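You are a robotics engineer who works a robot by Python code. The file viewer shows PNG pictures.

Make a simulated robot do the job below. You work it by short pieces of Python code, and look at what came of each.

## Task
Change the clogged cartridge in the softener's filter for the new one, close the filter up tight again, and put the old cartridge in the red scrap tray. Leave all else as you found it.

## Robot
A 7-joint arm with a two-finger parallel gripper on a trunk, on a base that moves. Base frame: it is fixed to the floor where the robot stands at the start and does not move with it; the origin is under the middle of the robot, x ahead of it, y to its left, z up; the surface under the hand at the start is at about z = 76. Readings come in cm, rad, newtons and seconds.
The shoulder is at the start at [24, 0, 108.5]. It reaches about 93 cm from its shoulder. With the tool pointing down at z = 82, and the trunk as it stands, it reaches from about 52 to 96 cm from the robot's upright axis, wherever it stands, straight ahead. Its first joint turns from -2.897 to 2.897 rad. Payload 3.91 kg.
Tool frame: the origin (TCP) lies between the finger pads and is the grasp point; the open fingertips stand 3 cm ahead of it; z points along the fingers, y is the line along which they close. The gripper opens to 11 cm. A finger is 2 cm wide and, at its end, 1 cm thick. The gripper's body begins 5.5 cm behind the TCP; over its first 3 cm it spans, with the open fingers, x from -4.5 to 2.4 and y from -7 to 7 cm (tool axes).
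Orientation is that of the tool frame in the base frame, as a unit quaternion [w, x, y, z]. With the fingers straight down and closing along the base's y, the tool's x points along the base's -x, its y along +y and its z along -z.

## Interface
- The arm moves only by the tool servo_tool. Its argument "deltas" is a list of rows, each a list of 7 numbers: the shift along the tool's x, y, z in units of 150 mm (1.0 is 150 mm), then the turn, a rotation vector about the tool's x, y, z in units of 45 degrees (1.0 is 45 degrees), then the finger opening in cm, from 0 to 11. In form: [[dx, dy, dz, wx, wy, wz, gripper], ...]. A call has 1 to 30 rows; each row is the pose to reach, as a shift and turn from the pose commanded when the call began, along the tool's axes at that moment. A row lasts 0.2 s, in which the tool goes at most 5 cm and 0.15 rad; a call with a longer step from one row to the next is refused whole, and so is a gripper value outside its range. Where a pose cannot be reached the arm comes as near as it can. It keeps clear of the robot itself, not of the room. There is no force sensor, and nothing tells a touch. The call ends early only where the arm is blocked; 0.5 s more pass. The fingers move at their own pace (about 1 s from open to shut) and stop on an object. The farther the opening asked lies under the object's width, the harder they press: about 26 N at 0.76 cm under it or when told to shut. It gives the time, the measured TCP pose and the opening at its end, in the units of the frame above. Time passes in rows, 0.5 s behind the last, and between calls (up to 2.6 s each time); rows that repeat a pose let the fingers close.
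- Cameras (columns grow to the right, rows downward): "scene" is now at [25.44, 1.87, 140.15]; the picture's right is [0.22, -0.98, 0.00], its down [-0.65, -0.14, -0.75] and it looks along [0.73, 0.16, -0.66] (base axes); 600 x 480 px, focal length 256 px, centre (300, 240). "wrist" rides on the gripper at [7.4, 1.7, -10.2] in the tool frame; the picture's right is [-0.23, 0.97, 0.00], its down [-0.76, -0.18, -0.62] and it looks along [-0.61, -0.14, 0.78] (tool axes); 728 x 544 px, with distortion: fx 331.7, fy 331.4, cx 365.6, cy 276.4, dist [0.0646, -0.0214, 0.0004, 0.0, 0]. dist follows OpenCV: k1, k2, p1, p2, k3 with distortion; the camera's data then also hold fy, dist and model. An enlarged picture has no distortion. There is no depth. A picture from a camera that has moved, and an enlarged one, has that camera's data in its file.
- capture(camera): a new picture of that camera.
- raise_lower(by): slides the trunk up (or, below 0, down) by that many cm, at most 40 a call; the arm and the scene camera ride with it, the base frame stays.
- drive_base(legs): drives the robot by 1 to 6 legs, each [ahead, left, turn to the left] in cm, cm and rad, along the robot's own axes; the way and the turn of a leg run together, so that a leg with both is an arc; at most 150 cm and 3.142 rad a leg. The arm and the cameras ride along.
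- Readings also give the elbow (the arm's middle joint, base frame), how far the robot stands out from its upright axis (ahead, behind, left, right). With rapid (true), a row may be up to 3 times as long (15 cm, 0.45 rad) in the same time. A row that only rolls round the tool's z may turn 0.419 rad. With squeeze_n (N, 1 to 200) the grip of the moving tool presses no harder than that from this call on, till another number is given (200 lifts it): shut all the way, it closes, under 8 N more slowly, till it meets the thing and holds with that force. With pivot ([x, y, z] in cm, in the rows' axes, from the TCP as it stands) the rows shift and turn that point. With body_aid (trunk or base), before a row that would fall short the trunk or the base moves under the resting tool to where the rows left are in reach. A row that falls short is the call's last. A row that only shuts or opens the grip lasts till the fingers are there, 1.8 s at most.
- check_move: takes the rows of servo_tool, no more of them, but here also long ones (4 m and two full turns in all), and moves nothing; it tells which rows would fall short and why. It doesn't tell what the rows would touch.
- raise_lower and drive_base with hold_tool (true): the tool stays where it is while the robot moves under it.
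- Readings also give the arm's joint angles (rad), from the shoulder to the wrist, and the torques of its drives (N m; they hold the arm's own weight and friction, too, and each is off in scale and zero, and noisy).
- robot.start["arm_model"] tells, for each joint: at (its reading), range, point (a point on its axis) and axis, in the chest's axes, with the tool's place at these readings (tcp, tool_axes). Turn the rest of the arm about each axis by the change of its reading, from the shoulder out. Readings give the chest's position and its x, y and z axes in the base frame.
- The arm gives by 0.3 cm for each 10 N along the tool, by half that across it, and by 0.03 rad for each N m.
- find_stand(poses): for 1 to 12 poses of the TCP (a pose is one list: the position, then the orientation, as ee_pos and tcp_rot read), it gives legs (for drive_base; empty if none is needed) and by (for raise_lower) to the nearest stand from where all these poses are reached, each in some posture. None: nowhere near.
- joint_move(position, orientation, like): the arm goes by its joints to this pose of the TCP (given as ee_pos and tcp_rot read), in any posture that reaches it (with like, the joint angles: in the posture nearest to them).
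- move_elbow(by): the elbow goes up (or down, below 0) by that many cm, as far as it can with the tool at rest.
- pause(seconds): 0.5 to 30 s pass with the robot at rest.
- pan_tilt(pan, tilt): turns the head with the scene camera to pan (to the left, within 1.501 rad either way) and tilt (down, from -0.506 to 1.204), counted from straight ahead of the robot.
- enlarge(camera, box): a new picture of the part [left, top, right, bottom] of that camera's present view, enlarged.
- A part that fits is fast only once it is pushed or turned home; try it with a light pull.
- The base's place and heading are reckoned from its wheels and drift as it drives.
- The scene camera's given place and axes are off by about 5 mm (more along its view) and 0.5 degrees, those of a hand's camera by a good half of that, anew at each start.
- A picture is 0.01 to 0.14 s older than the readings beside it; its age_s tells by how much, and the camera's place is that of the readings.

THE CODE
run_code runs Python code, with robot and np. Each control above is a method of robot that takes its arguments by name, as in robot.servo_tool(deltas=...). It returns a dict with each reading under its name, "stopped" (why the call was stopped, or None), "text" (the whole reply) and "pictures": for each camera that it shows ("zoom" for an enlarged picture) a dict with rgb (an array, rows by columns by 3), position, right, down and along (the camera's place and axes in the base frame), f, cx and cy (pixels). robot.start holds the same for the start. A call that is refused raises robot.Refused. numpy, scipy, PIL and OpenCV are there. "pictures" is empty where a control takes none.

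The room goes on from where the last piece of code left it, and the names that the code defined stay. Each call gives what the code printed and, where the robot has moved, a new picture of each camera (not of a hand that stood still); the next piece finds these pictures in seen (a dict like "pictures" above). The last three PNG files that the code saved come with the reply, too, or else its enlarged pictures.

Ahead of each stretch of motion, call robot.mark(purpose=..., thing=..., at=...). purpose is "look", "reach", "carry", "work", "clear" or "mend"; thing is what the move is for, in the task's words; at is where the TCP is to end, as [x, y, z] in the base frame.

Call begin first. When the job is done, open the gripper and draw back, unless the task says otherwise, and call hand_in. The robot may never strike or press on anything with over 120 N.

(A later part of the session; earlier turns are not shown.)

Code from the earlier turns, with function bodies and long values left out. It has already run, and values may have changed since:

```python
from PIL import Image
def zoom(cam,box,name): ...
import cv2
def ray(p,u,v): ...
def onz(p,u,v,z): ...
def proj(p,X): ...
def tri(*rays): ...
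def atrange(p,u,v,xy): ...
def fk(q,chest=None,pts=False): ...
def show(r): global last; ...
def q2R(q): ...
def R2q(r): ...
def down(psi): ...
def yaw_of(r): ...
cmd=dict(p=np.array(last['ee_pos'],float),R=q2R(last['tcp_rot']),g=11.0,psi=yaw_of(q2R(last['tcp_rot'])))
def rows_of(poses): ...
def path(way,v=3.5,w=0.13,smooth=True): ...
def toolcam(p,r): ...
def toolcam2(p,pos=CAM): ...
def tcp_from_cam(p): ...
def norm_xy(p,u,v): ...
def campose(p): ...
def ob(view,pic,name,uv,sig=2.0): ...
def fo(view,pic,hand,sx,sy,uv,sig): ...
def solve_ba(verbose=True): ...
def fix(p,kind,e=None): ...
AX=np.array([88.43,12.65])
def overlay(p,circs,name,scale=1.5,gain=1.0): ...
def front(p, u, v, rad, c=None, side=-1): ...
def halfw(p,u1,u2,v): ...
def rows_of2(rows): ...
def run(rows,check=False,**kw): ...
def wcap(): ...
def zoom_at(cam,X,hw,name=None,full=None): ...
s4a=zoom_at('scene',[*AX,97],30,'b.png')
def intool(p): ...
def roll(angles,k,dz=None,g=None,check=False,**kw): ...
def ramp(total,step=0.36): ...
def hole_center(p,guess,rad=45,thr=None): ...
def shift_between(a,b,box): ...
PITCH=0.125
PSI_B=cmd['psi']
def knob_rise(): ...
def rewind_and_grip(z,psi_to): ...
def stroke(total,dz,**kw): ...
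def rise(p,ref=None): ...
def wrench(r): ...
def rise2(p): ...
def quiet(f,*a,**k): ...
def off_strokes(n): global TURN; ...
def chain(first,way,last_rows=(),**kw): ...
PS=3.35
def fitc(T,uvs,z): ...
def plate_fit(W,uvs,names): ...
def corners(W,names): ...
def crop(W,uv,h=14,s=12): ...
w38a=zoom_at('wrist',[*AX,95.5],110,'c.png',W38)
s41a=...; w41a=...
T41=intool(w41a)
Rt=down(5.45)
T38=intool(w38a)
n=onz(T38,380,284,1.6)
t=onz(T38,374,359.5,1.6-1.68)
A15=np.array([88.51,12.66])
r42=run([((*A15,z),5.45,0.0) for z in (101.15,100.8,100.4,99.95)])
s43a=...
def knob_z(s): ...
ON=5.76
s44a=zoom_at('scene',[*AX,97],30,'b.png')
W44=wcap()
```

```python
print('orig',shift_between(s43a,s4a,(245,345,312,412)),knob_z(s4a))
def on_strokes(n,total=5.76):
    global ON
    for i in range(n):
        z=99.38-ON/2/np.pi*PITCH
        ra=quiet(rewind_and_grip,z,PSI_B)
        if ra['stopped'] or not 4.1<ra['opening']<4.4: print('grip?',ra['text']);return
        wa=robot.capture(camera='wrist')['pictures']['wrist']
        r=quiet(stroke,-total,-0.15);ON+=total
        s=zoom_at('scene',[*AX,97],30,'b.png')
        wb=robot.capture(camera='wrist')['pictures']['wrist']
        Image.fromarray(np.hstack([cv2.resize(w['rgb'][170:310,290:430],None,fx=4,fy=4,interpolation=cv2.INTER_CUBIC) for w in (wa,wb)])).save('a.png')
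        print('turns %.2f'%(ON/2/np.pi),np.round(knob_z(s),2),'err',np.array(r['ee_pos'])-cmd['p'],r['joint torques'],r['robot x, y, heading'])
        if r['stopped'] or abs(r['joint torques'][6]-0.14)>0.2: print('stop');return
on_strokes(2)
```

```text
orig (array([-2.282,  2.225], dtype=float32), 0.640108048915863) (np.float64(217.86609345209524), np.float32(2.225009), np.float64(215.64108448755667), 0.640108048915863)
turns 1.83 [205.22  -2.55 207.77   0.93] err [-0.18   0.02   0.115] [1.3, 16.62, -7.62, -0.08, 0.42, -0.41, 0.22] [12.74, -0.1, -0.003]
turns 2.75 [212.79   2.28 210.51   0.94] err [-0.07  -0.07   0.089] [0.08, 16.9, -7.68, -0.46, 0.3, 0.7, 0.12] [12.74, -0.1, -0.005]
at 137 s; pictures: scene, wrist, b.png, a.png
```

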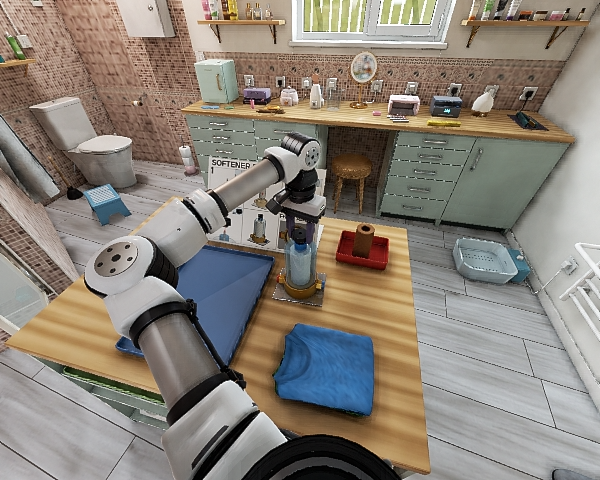

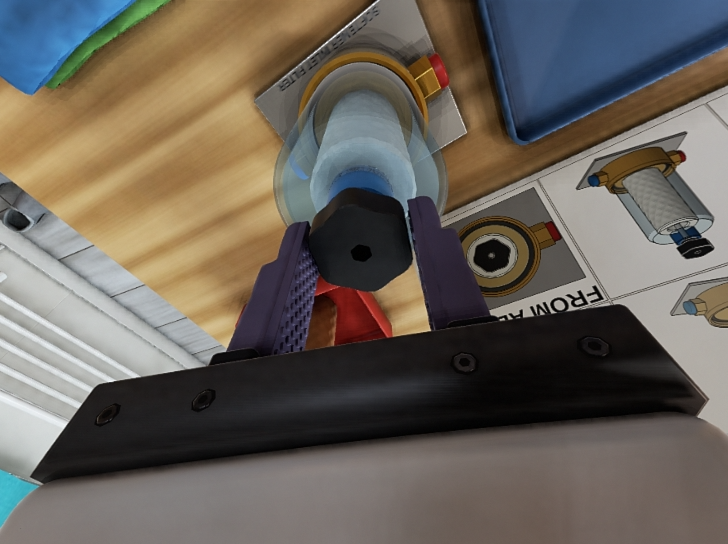

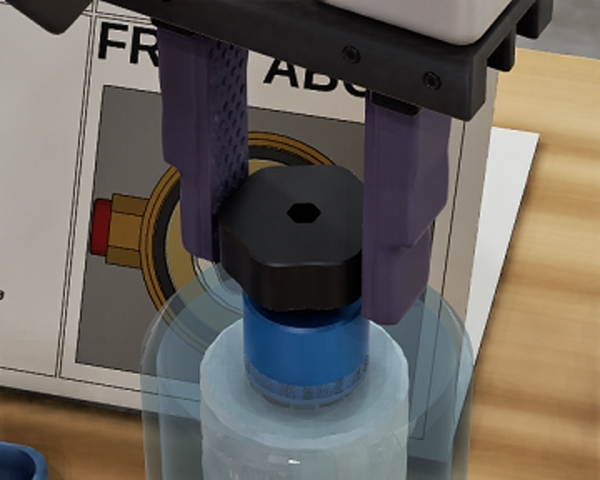

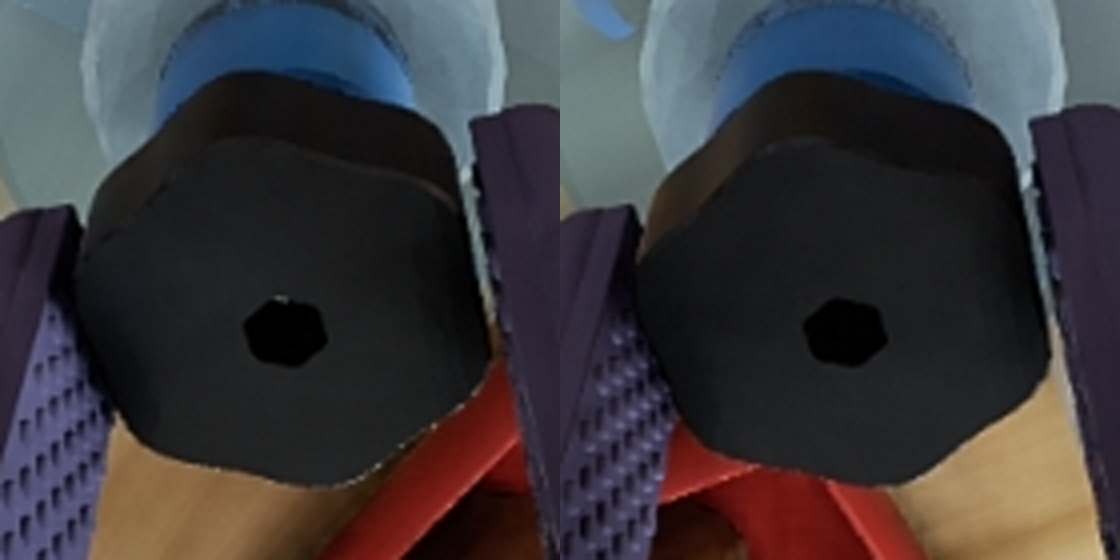

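```python
on_strokes(1)
```

```text
turns 3.67 [216.75   3.89 212.86   0.91] err [-0.18   0.15   0.064] [1.21, 17.34, -8.39, -0.74, 0.49, -0.23, 0.22] [12.74, -0.1, -0.003]
at 147 s; pictures: scene, wrist, b.png, a.png
```

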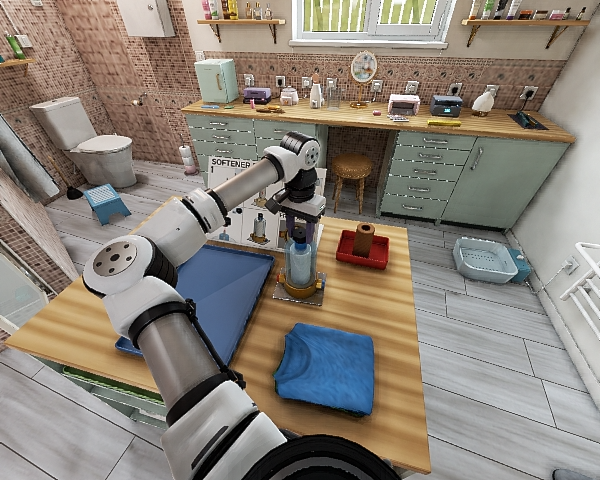

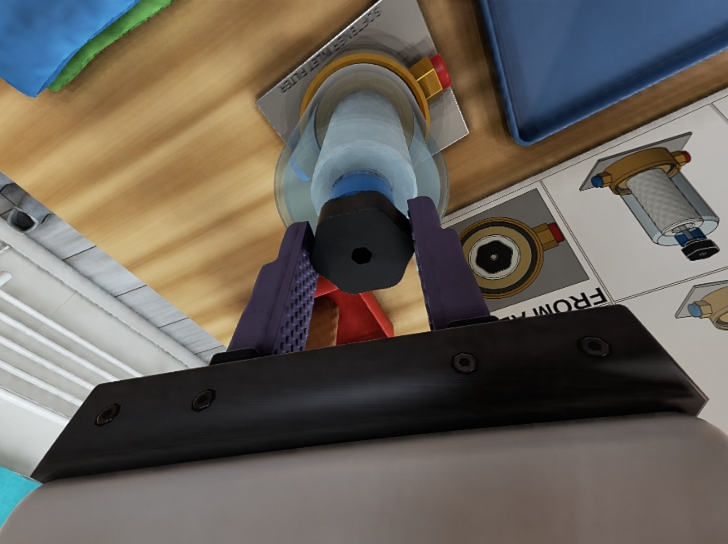

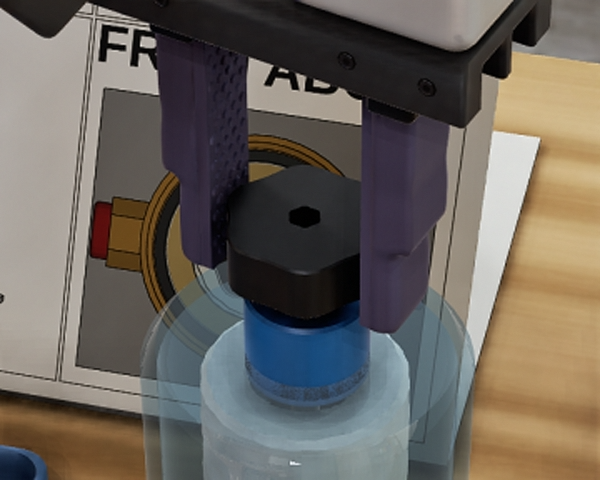

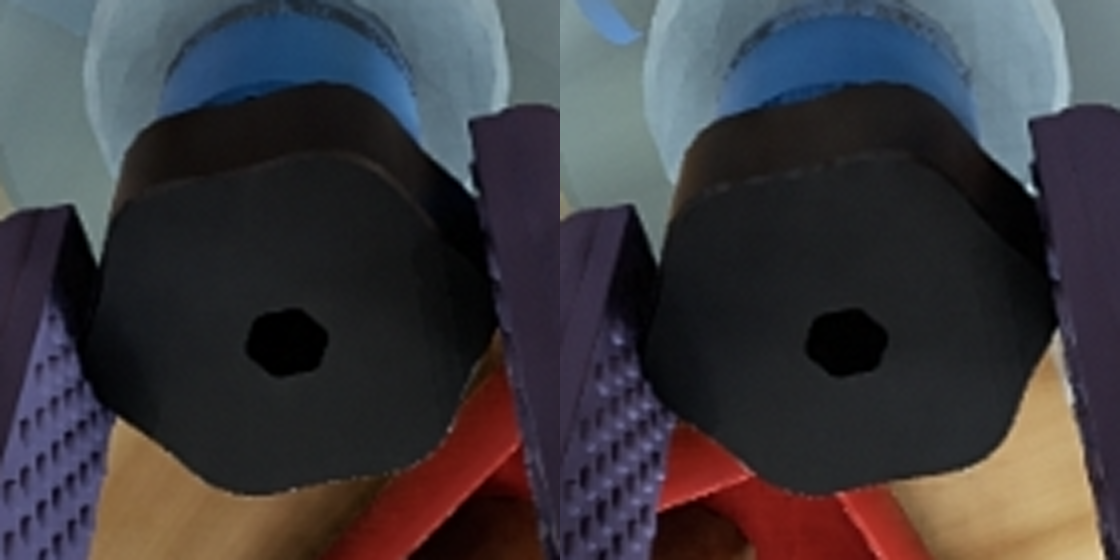

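```python
ra=quiet(rewind_and_grip,99.38-ON/2/np.pi*PITCH,PSI_B);print(ra['opening'],ra['joint torques'])
def knob_angle():
    """angle of the knob's lobes in the tool frame (deg, mod 60), from the six-sided bore"""
    W=robot.capture(camera='wrist')['pictures']['wrist']
    p=robot.enlarge(camera='wrist',box=[335,233,387,272])['pictures']['zoom']
    g=cv2.GaussianBlur(p['rgb'].astype(np.float32).mean(2),(0,0),4)
    lo=np.percentile(g[230:330,320:400],50);hi=np.median(np.r_[g[:, :60].ravel(),g[:,-60:].ravel()])
    m=(g<(lo+hi)/2).astype(np.uint8);m=cv2.morphologyEx(m,cv2.MORPH_CLOSE,np.ones((25,25),np.uint8))
    cs,_=cv2.findContours(m,cv2.RETR_EXTERNAL,cv2.CHAIN_APPROX_NONE);c=max(cs,key=cv2.contourArea)[::4,0]
    T=intool(p);P=np.array([onz(T,u,v,1.0)[:2] for u,v in c]);c0=P.mean(0);d=P-c0
    th=np.arctan2(d[:,1],d[:,0]);rr=np.hypot(*d.T)
    Mx=np.c_[np.ones_like(th),np.cos(th),np.sin(th),np.cos(2*th),np.sin(2*th),np.cos(6*th),np.sin(6*th)]
    k=np.linalg.lstsq(Mx,rr,rcond=None)[0]
    return round(float(np.degrees(np.arctan2(k[6],k[5]))/6),1),W
a0,Wg=knob_angle();print('angle',a0)
p=cmd['p']+[0,0,-0.1];ps=cmd['psi']
r=quiet(run,[(p,ps-0.12,0.0)]+[(p,ps-a,0.0) for a in (0.4,0.75,1.1,1.4,1.65,1.8)]);ON+=1.8
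print('turns %.2f'%(ON/2/np.pi),r['joint torques'],knob_angle()[0])
while abs(r['joint torques'][6]-0.18)<0.2 and cmd['psi']>0.2 and not r['stopped']:
    ps=cmd['psi']
    r=quiet(run,[(p,ps-a,0.0) for a in (0.15,0.3,0.42)]);ON+=0.42
    a1,Wt=knob_angle()
    print('turns %.2f'%(ON/2/np.pi),r['joint torques'],a1,(q2R(r['tcp_rot'])*cmd['R'].inv()).as_rotvec())
    if abs((a1-a0+30)%60-30)>6: break
s=zoom_at('scene',[*AX,97],30,'b.png');print(knob_z(s))
w=zoom_at('wrist',[*AX,98],110,'a.png')
```

```text
4.26 [1.27, 16.63, -7.56, -1.98, -0.01, 0.04, 0.16]
angle -0.0
turns 3.95 [0.32, 16.27, -7.0, -0.41, -0.18, 0.9, 0.16] -0.1
turns 4.02 [0.13, 16.79, -7.66, -0.55, -0.06, 0.97, 0.38] -0.1 [ 0.    -0.004  0.002]
(np.float64(215.51987906253828), np.float32(0.8353596), np.float64(214.68451948917402), 0.9570874571800232)
at 154 s; pictures: scene, wrist, b.png, a.png
```

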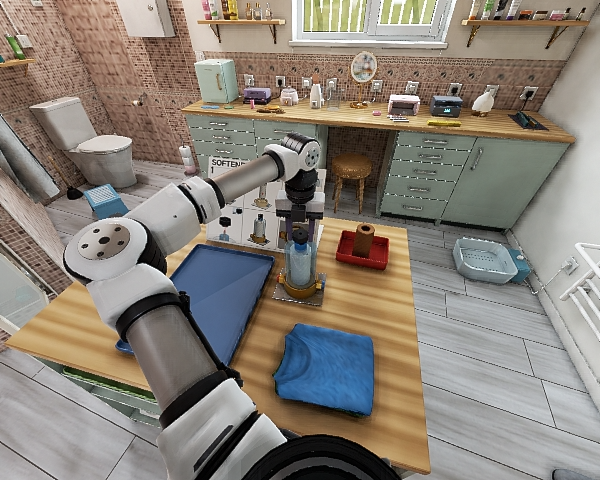

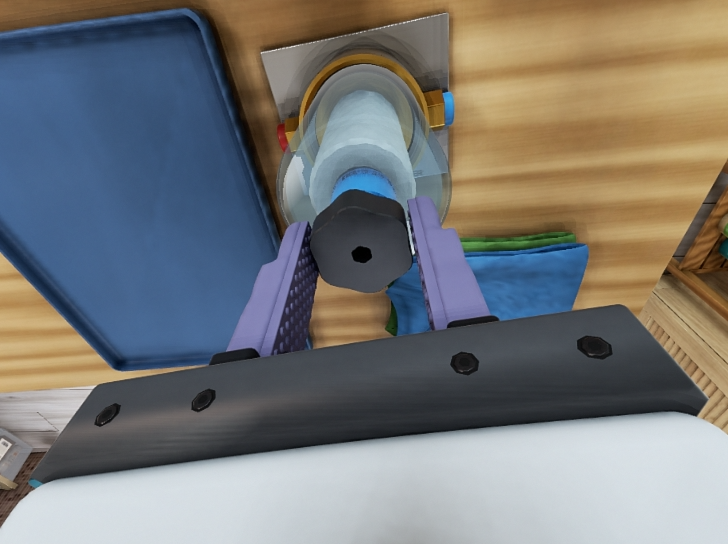

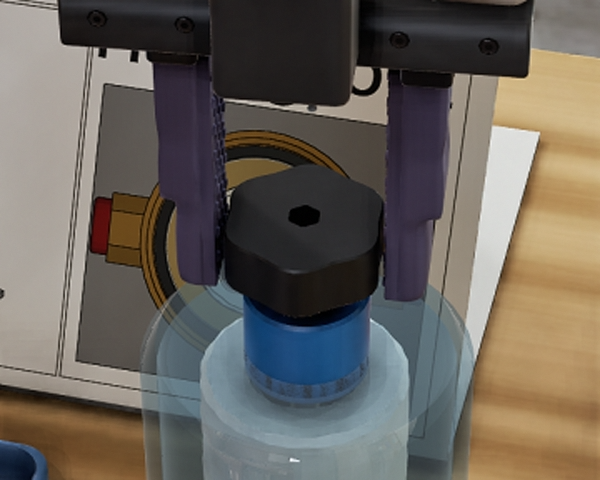

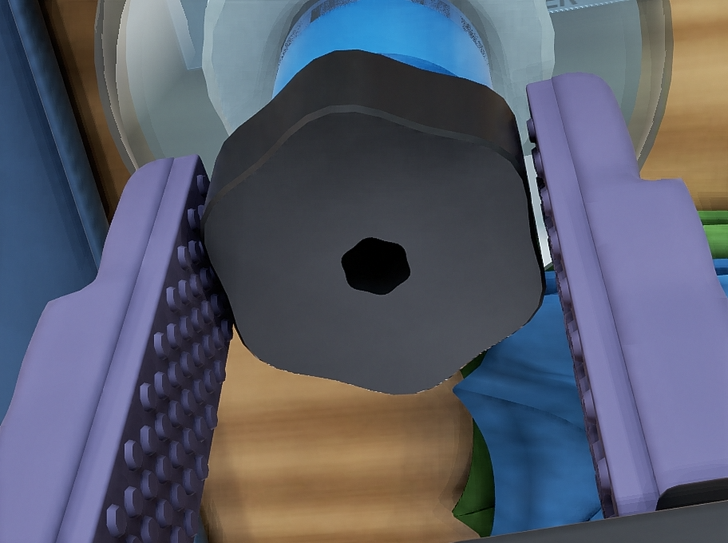

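```python
robot.mark(purpose='work',thing='filter knob: tighten',at=[88.43,12.65,99.0])
for i in range(4):
    ps=cmd['psi']
    r=quiet(run,[(p,ps-a,0.0) for a in (0.08,0.16)]);ON+=0.16
    a1,Wt=knob_angle()
    print('turns %.3f'%(ON/2/np.pi),r['joint torques'],a1,r['opening'],(q2R(r['tcp_rot'])*cmd['R'].inv()).as_rotvec())
    if r['stopped'] or r['joint torques'][6]>0.85 or abs((a1-a0+30)%60-30)>3: break
s=zoom_at('scene',[*AX,97],30,'b.png');print(knob_z(s))
w=zoom_at('wrist',[*AX,98],110,'a.png')
```

```text
turns 4.046 [-0.14, 17.16, -8.0, 0.04, 0.07, 0.72, 0.61] -0.1 4.26 [-0.    -0.004  0.014]
turns 4.071 [1.23, 17.63, -8.2, -0.29, 0.28, 0.12, 0.88] -0.0 4.26 [ 0.002 -0.004  0.019]
(np.float64(216.0862442874972), np.float32(0.9550538), np.float64(215.13119048119228), 0.9246723651885986)
at 156 s; pictures: scene, wrist, b.png, a.png
```

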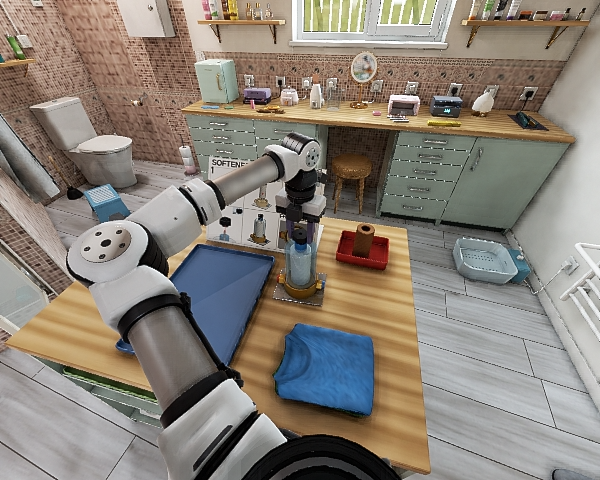

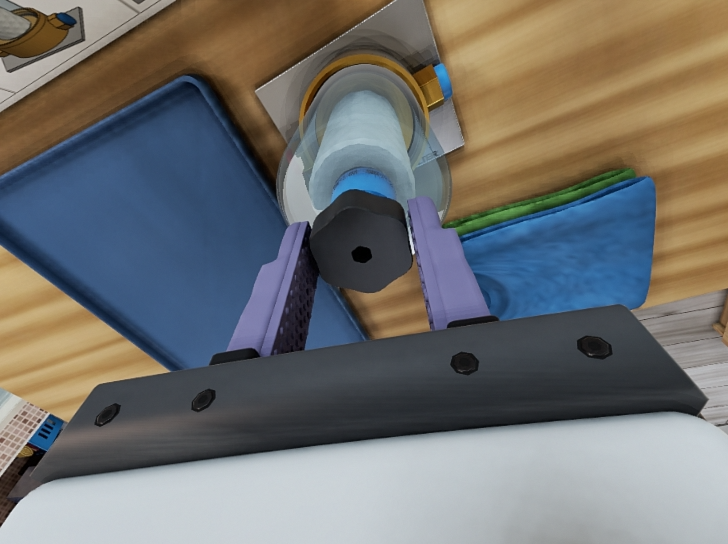

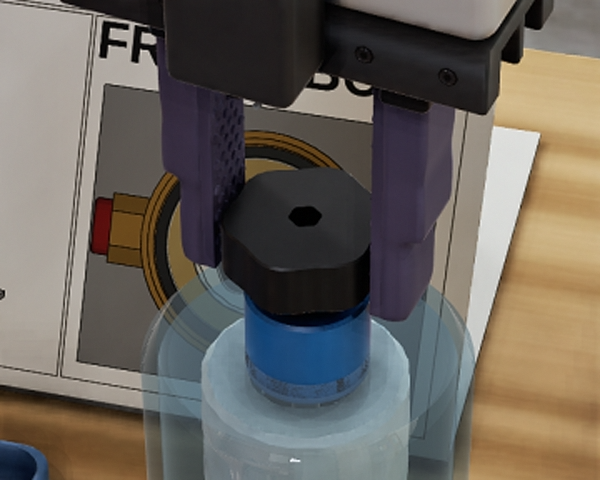

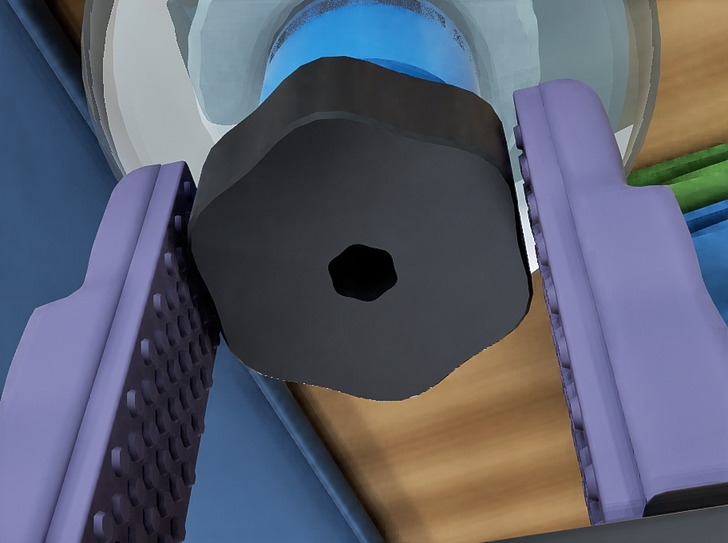

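```python
ps=cmd['psi']
r=quiet(run,[(p,ps-a,0.0) for a in (0.09,0.18,0.26)]);ON+=0.26
a1,Wt=knob_angle()
print('turns %.3f'%(ON/2/np.pi),r['joint torques'],a1,r['opening'],(q2R(r['tcp_rot'])*cmd['R'].inv()).as_rotvec(),r['stopped'])
s=zoom_at('scene',[*AX,97],30,'b.png');print(knob_z(s))
w=zoom_at('wrist',[*AX,98],110,'a.png')
```

```text
turns 4.113 [1.56, 16.15, -7.44, 0.16, 0.18, 0.19, 0.82] -8.9 4.33 [-0.003 -0.003  0.021] None
(np.float64(216.37895701617992), np.float32(1.1186582), np.float64(215.26029883117474), 0.9569206237792969)
at 157 s; pictures: scene, wrist, b.png, a.png
```

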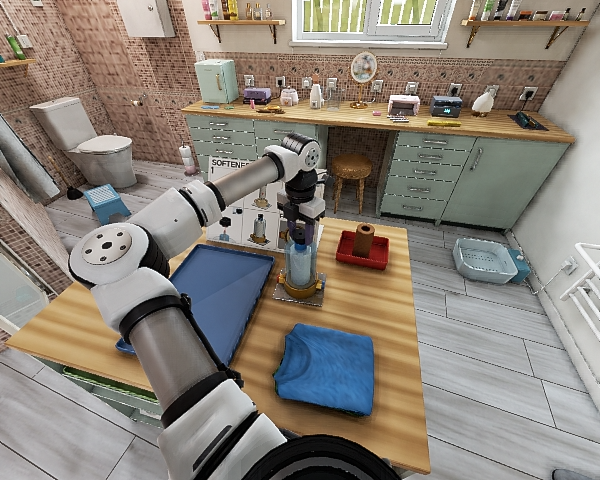

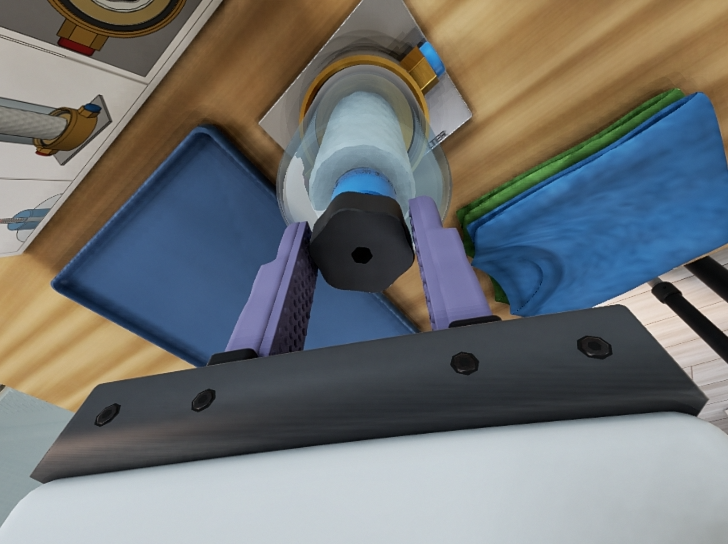

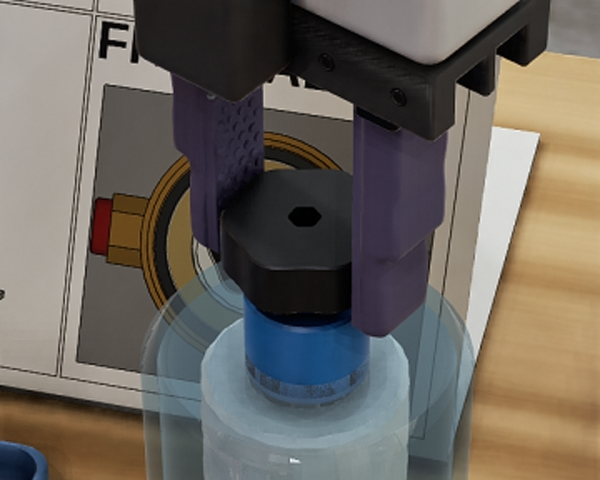

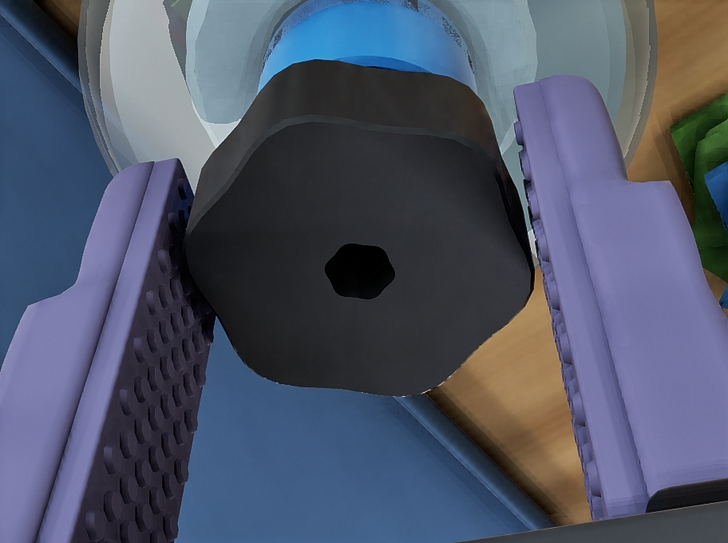

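```python
robot.mark(purpose='clear',thing='filter knob',at=[76,14,114])
ps=cmd['psi'];p=cmd['p'].copy()
rows=chain([(p,ps,7.5),(p+[0,0,1.8],ps,7.5)],[((88.2,12.6,105),ps,7.5),((83,13,111),ps,7.5),((76,14,114),ps,7.5)],v=3.8)
r50=run(rows,check=True)
sF=zoom_at('scene',[*AX,97],30,'a.png');print(knob_z(sF))
zoom('scene',[255,210,400,326],'b.png')
zoom('scene',[100,140,440,412],'c.png')
```

```text
check: every row is in reach
{'stopped': None, 'time': 159.5, 'ee_pos': [76.03, 13.75, 114.0], 'tcp_rot': [-0.002, 0.97, -0.244, 0.002], 'opening': 7.49, 'joint angles': [-1.365, 1.923, 1.122, 1.855, 1.091, 1.866, -0.155], 'joint torques': [1.9, 13.94, -6.53, -2.51, -0.09, 0.07, 0.17], 'elbow': [46.74, 31.94, 122.31], 'robot x, y, heading': [12.74, -0.1, -0.003], 'chest position': [27.02, -0.12, 108.55]}
err [ 0.03 -0.25  0.  ] rot err [ 0.003 -0.005 -0.001]
(np.float64(217.73922645499653), np.float32(2.908302), np.float64(214.8309243862862), 0.9635846018791199)
at 160 s; pictures: scene, wrist, a.png, b.png, c.png
```

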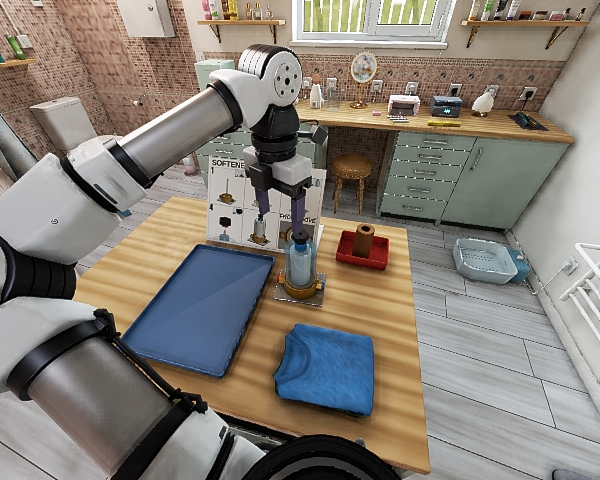

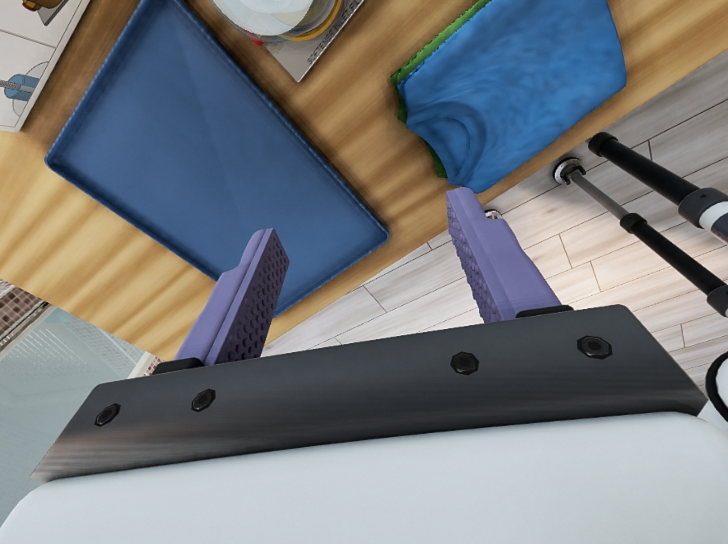

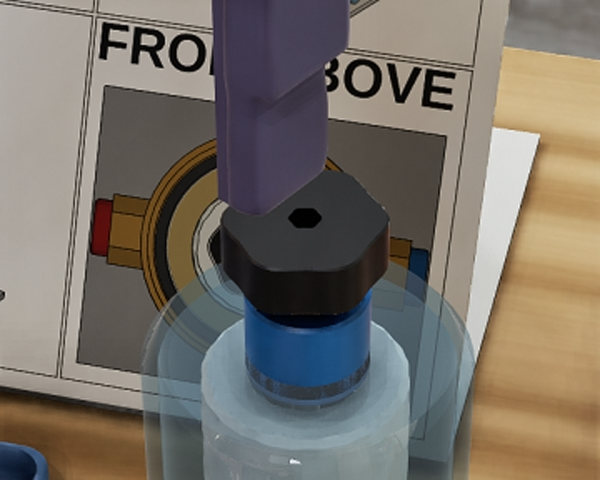

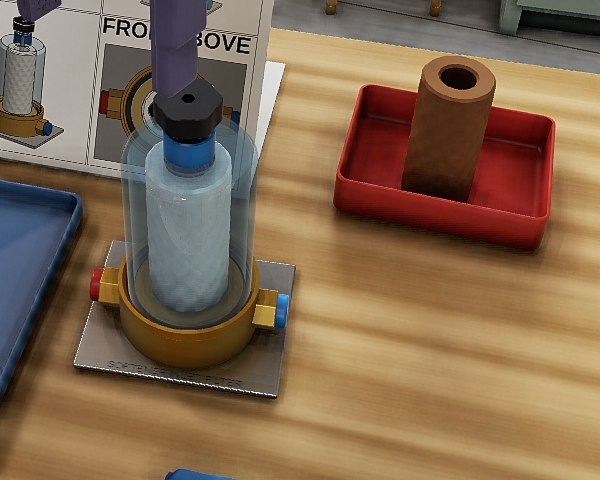

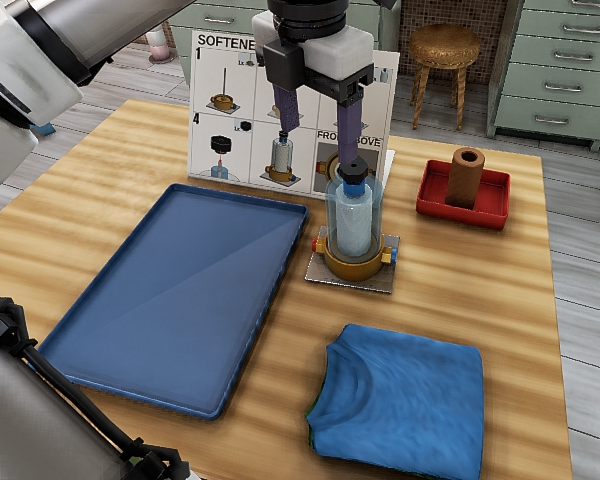

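Request:
hand_in()

```text
Handed in.
```

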